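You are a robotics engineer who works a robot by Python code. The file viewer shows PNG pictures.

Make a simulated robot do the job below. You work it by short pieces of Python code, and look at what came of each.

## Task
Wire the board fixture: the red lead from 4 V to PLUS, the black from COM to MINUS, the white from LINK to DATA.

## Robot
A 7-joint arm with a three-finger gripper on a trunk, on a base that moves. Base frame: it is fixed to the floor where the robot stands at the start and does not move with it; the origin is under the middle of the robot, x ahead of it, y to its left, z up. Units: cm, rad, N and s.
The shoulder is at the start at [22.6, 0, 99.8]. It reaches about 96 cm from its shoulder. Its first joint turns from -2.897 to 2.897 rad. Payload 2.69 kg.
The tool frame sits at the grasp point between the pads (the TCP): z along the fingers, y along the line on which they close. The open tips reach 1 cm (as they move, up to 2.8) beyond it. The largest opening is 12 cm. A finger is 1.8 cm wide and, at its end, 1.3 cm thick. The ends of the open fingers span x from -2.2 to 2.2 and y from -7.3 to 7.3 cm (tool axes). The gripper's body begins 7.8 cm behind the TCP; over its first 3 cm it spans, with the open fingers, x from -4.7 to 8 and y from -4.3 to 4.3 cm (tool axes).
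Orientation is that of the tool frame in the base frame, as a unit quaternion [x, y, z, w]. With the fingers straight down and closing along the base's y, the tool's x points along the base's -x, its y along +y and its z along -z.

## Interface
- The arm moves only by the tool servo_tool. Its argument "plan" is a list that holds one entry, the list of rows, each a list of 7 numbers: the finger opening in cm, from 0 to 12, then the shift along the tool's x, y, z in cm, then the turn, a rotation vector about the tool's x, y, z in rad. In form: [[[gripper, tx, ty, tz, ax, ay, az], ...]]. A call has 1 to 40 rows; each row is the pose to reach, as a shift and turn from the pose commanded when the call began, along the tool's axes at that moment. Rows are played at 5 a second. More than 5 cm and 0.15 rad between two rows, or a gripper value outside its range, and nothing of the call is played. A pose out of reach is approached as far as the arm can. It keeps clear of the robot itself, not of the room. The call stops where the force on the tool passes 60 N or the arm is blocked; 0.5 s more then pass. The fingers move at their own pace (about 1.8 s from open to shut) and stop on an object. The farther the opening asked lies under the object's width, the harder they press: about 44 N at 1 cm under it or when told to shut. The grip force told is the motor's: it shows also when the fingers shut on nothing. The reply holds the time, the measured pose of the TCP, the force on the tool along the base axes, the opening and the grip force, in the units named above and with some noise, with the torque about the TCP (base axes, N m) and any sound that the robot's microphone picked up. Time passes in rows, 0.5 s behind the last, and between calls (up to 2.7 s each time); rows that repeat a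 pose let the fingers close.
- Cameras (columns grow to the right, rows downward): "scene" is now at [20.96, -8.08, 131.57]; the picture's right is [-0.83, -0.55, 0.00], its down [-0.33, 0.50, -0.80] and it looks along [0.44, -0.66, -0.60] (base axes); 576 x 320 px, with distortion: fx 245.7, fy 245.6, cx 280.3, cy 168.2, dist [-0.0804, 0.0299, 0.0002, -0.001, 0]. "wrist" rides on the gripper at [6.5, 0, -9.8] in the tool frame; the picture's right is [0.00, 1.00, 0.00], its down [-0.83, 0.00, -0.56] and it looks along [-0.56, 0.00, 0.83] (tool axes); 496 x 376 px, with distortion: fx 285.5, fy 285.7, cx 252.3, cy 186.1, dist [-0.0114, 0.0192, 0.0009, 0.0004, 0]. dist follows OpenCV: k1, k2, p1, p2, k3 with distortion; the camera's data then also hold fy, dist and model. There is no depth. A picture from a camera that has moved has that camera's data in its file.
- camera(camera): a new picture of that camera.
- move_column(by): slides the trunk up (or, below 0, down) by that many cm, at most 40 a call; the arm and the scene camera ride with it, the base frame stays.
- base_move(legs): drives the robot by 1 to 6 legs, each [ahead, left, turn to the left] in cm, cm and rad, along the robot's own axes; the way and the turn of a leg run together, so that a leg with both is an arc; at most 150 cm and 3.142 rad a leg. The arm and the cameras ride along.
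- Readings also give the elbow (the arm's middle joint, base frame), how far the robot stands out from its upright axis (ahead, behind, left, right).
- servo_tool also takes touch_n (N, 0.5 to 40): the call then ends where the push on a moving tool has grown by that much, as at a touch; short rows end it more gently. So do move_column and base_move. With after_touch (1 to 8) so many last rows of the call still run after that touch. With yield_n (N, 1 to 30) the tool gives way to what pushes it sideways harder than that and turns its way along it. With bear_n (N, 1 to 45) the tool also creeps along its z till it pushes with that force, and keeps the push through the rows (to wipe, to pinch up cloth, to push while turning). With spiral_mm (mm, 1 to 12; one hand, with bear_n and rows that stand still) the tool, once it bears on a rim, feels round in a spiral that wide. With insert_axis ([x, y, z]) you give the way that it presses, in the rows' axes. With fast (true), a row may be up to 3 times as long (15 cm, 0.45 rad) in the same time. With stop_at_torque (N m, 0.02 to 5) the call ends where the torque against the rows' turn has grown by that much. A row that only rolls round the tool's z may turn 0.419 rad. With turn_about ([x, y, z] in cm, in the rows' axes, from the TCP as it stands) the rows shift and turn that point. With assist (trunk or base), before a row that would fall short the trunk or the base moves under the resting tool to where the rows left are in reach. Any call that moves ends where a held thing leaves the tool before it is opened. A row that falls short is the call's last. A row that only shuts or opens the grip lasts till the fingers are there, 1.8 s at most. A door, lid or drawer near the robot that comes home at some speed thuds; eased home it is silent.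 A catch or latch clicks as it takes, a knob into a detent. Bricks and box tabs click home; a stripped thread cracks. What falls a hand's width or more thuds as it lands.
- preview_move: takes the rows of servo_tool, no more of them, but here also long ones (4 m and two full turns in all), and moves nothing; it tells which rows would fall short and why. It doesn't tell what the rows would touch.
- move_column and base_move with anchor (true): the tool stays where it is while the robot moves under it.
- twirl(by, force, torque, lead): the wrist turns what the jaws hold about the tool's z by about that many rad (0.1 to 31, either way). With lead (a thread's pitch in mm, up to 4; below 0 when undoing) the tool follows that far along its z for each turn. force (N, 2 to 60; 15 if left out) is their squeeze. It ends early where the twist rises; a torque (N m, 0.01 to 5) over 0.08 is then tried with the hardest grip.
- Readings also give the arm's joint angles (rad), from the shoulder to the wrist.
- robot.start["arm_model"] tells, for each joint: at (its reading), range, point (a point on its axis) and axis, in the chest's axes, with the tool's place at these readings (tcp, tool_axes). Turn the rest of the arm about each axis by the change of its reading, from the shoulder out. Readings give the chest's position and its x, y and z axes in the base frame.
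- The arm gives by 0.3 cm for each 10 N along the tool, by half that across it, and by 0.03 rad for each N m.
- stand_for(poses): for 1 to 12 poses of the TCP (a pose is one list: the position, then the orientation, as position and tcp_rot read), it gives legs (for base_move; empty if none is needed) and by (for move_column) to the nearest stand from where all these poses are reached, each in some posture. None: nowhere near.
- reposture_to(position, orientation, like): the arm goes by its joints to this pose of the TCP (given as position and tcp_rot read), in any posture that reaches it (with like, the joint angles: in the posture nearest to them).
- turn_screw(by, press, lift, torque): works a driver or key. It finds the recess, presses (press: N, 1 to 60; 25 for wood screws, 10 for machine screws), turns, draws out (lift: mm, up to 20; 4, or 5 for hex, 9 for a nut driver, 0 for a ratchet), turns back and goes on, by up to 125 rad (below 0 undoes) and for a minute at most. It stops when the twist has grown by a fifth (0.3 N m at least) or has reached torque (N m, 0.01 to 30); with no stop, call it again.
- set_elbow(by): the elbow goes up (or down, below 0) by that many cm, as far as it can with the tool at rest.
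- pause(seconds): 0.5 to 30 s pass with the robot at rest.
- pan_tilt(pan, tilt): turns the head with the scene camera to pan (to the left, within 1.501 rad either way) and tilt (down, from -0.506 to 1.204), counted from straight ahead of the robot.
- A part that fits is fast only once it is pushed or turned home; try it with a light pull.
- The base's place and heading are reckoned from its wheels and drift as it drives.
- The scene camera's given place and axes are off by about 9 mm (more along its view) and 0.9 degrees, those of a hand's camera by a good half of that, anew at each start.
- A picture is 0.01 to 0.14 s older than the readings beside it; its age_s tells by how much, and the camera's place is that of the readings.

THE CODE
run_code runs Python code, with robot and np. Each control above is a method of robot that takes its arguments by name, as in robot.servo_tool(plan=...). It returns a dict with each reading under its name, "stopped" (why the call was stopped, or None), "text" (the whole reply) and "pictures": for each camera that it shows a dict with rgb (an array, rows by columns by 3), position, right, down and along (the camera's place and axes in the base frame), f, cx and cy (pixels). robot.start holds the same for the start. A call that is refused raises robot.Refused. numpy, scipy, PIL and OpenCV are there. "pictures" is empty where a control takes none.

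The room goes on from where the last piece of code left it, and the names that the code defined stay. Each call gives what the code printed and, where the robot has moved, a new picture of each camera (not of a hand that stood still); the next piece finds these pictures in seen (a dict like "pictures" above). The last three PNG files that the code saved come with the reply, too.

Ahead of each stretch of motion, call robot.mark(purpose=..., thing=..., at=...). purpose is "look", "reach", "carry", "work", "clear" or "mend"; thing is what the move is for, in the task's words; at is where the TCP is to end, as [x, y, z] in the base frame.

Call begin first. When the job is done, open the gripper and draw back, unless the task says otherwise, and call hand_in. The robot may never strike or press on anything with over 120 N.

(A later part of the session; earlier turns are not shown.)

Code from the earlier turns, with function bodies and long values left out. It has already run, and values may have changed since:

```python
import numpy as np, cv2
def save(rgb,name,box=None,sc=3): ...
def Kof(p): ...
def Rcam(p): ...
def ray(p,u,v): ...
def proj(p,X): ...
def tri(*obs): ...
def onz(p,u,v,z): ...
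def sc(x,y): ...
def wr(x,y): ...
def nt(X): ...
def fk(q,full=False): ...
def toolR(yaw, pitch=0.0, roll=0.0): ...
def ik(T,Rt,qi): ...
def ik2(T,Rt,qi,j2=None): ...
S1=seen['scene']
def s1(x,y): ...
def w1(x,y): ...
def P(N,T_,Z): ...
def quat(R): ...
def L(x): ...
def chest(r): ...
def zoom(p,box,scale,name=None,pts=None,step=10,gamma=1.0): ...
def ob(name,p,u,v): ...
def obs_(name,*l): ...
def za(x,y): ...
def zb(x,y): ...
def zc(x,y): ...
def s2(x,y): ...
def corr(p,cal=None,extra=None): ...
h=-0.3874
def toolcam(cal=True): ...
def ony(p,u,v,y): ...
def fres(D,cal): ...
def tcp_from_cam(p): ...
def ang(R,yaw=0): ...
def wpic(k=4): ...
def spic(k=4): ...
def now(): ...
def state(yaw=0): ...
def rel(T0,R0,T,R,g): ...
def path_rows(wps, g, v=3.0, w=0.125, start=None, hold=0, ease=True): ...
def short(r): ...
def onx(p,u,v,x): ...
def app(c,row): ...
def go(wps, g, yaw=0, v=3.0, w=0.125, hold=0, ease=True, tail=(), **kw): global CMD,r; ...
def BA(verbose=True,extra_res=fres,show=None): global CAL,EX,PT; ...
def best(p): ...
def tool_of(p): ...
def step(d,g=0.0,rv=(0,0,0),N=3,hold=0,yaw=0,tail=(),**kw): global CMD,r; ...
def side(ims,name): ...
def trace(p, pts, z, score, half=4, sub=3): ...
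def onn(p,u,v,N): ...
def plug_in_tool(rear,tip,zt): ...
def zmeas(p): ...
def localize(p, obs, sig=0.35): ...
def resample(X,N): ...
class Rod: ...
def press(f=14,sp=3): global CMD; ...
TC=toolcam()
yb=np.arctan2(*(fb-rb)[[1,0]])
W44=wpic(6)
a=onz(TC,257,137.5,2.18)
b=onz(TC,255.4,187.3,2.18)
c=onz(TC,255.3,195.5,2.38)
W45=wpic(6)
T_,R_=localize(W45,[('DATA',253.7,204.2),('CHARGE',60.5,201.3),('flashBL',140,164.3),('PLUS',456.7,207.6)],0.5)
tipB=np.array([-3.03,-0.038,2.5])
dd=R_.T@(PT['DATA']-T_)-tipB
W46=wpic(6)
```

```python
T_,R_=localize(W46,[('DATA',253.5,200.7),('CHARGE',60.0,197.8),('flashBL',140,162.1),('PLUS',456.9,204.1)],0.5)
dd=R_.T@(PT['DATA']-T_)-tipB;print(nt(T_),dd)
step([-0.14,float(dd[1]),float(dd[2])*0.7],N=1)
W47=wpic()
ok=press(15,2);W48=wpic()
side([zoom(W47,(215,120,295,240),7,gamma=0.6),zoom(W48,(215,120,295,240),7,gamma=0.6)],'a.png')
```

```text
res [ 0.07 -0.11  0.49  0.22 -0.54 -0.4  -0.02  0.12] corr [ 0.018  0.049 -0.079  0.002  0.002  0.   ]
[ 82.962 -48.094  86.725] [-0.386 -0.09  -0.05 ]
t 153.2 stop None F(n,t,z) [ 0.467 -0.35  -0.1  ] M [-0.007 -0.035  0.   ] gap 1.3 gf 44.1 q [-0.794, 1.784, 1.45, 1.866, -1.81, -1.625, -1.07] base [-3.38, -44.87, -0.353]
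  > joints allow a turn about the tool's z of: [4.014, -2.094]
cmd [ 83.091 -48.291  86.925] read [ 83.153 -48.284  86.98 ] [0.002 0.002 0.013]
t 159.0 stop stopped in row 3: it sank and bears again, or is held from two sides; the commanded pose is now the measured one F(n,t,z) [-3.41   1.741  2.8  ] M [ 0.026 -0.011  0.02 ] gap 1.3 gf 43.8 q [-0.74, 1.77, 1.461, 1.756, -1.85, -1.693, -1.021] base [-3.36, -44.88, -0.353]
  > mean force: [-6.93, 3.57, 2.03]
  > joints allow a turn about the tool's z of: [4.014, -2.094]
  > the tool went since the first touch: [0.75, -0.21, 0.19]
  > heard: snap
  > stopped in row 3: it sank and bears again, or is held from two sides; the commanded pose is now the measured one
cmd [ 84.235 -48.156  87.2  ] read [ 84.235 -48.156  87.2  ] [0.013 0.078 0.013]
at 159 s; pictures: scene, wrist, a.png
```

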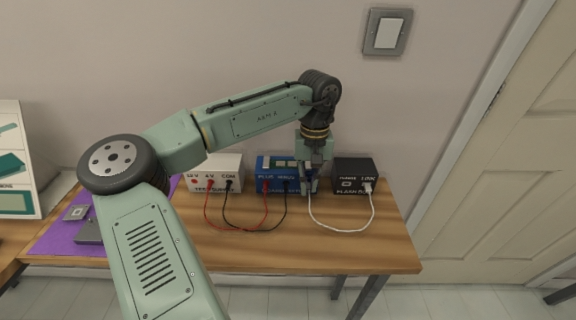

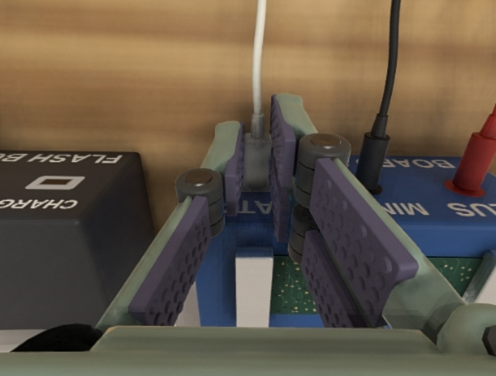

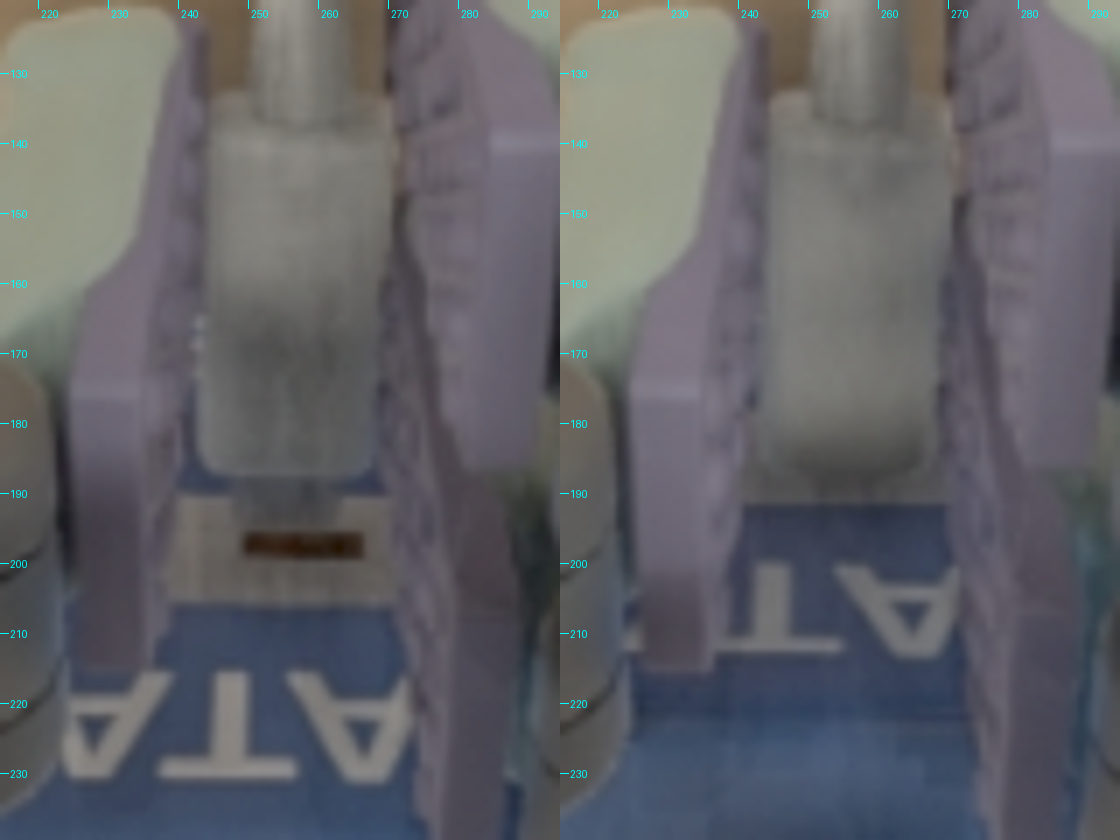

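```python
step([0.28,0,0],N=5,hold=2,touch_n=11)
W49=wpic();side([zoom(W48,(215,120,295,240),7,gamma=0.6),zoom(W49,(215,120,295,240),7,gamma=0.6)],'a.png')
```

```text
t 160.5 stop None F(n,t,z) [ 5.92   0.579 -0.6  ] M [-0.023 -0.182 -0.01 ] gap 1.3 gf 43.6 q [-0.745, 1.772, 1.457, 1.766, -1.843, -1.688, -1.026] base [-3.37, -44.87, -0.353]
  > mean force: [4.33, -1.81, -0.07]
  > joints allow a turn about the tool's z of: [4.014, -2.094]
cmd [ 83.956 -48.16   87.222] read [ 84.203 -48.158  87.18 ] [0.01  0.071 0.013]
at 161 s; pictures: scene, wrist, a.png
```

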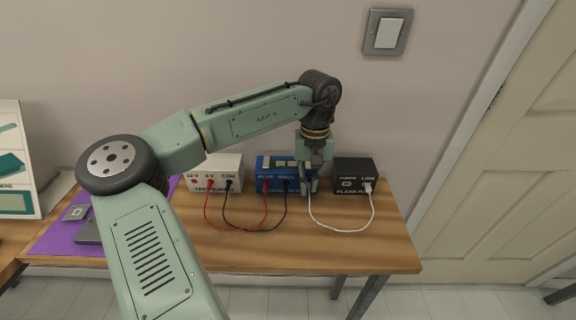

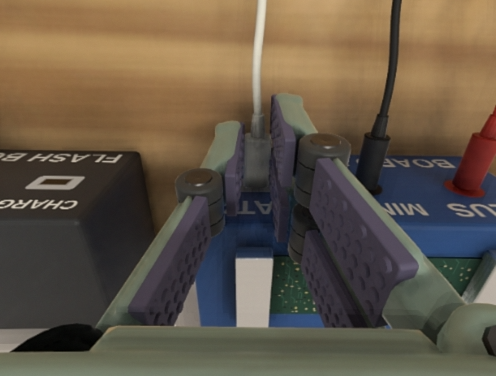

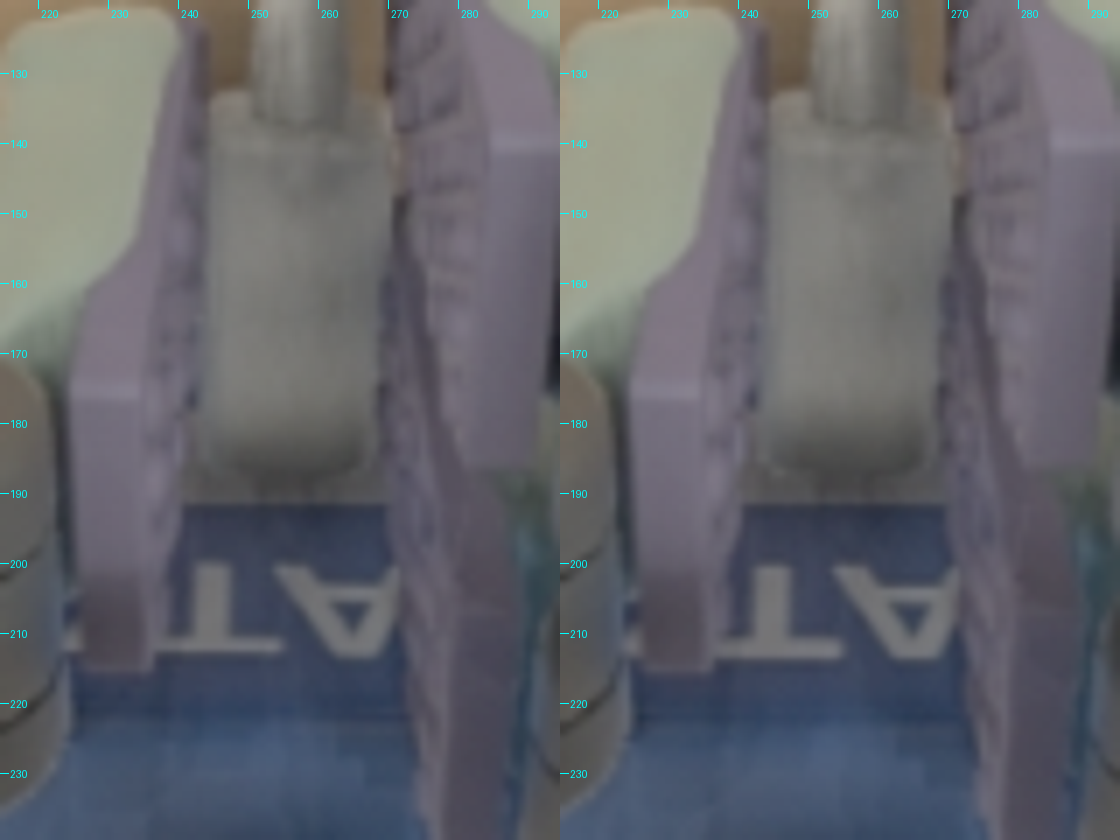

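```python
robot.mark(purpose='clear',thing='white lead in DATA',at=L(P(66,-42,100)))
step([0,0,0],g=2.6,N=1)
go([(P(82.8,-48,90),toolR(h)),(P(76,-45.5,96),toolR(h)),(P(66,-42,100),toolR(h))],lambda a:2.6 if a<0.25 else 12.0,0,v=2.6)
W50=wpic(6);S50=spic(6)
zoom(W50,(60,60,496,320),3,'a.png',gamma=0.8,step=50,pts=np.array([proj(corr(W50),PT[k])[0] for k in ['12V','CHARGE','flashBL','fixBR','fixBL','supTR']]))
side([zoom(S1,(20,140,200,280),4),zoom(S50,(20,140,200,280),4)],'b.png')
zoom(S50,(170,140,400,260),6,'c.png',gamma=0.85)
```

```text
t 161.7 stop None F(n,t,z) [0.093 0.038 0.   ] M [-0.007 -0.035  0.01 ] gap 2.55 gf 0.1 q [-0.745, 1.77, 1.457, 1.766, -1.841, -1.688, -1.026] base [-3.38, -44.87, -0.353]
  > mean force: [-0.08, -0.1, -0.25]
  > joints allow a turn about the tool's z of: [4.014, -2.094]
cmd [ 83.956 -48.16   87.222] read [ 84.207 -48.168  87.18 ] [0.01  0.071 0.013]
t 164.5 stop None F(n,t,z) [-0.408 -0.059  0.4  ] M [-0.002 -0.022  0.06 ] gap 11.98 gf 0.1 q [-1.194, 1.866, 0.956, 2.231, -2.201, -1.831, -1.183] base [-3.38, -44.87, -0.353]
  > joints allow a turn about the tool's z of: [4.189, -0.698]
cmd [ 66. -42. 100.] [ 0. -0. -0.]
tcp [ 65.812 -41.984 100.01 ] ang [-0.003  0.     0.003]
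read [ 65.948 -41.879  99.79 ] [-0.004  0.001 -0.001]
at 164 s; pictures: scene, wrist, a.png, b.png, c.png
```

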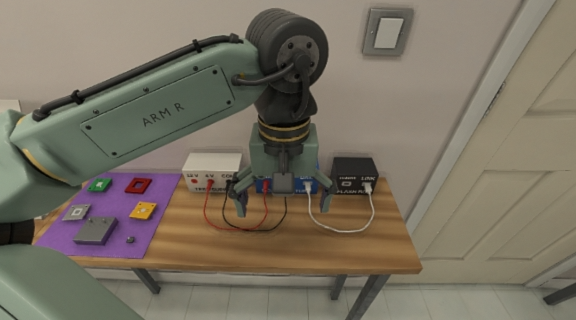

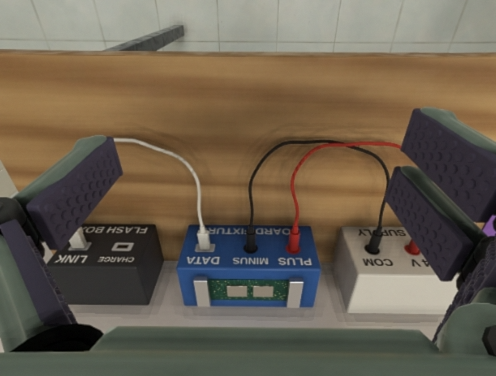

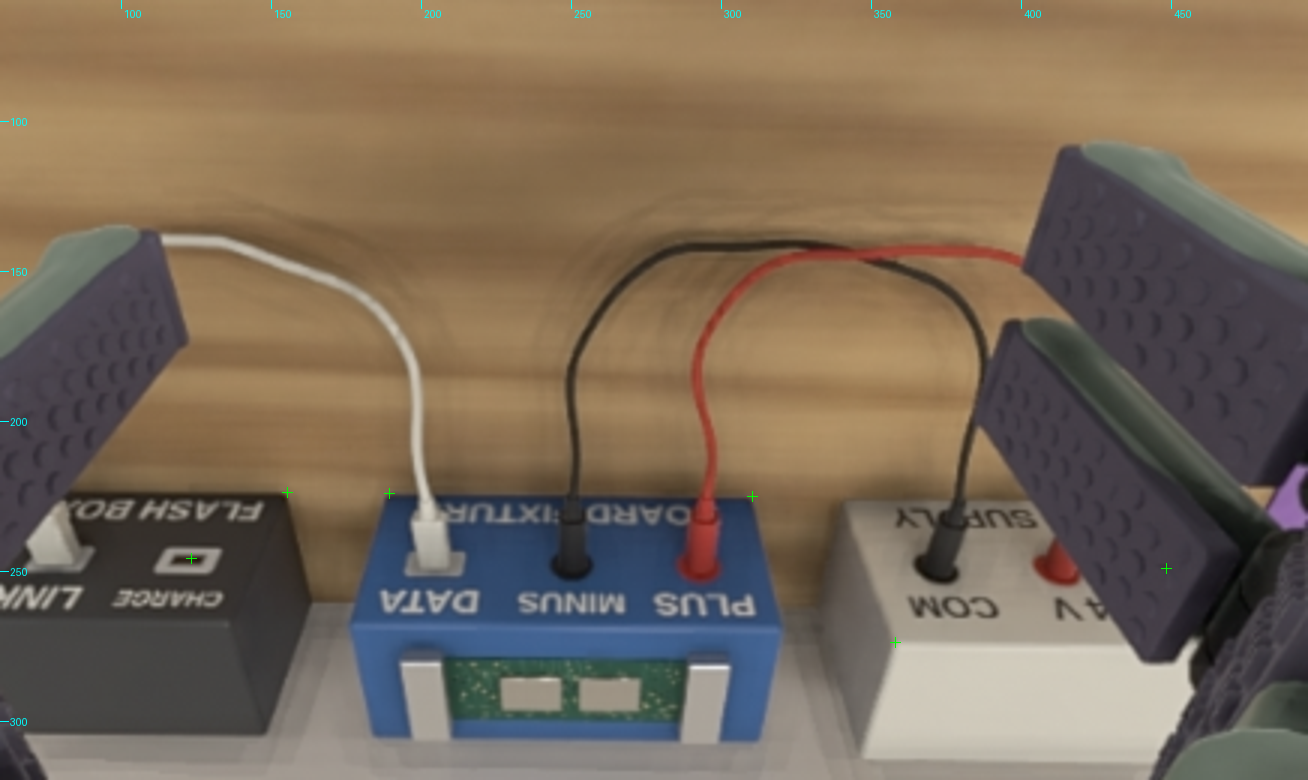

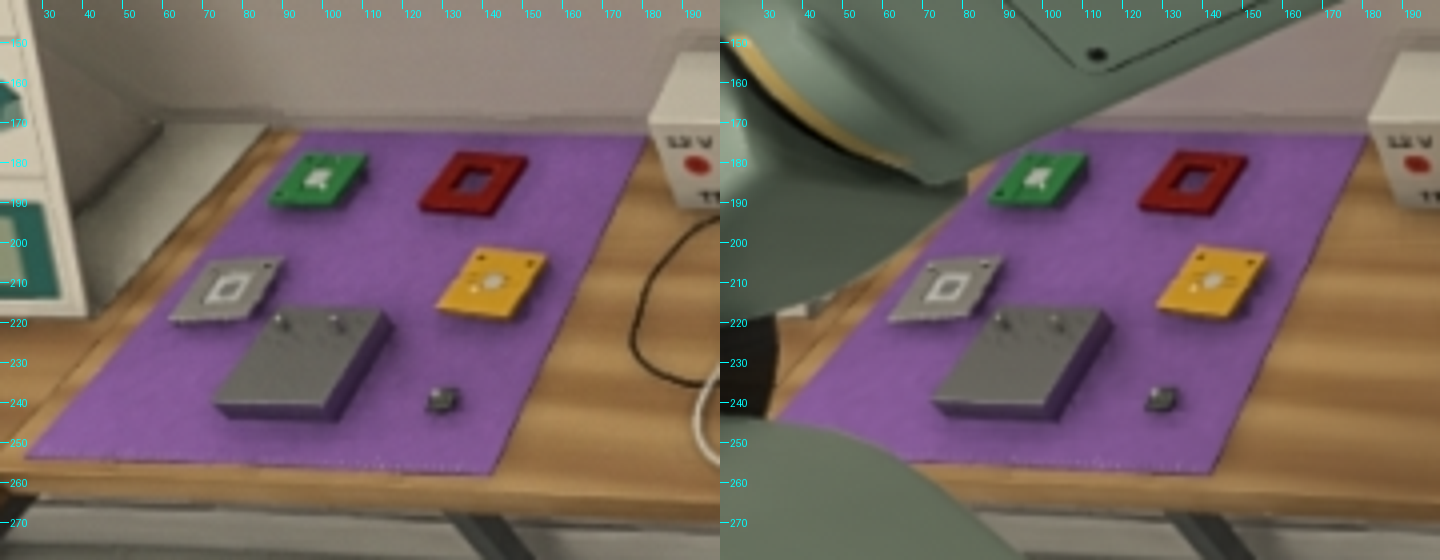

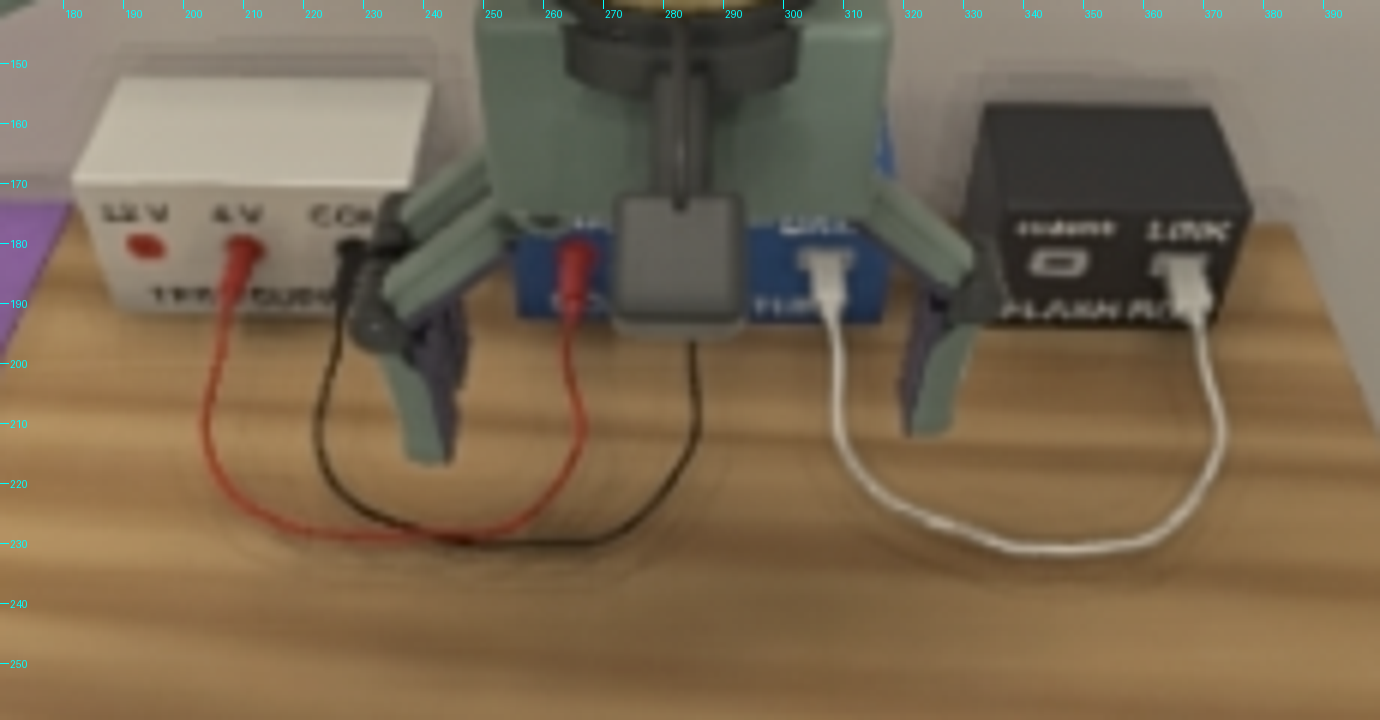

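Request:
hand_in()

```text
Handed in.
```

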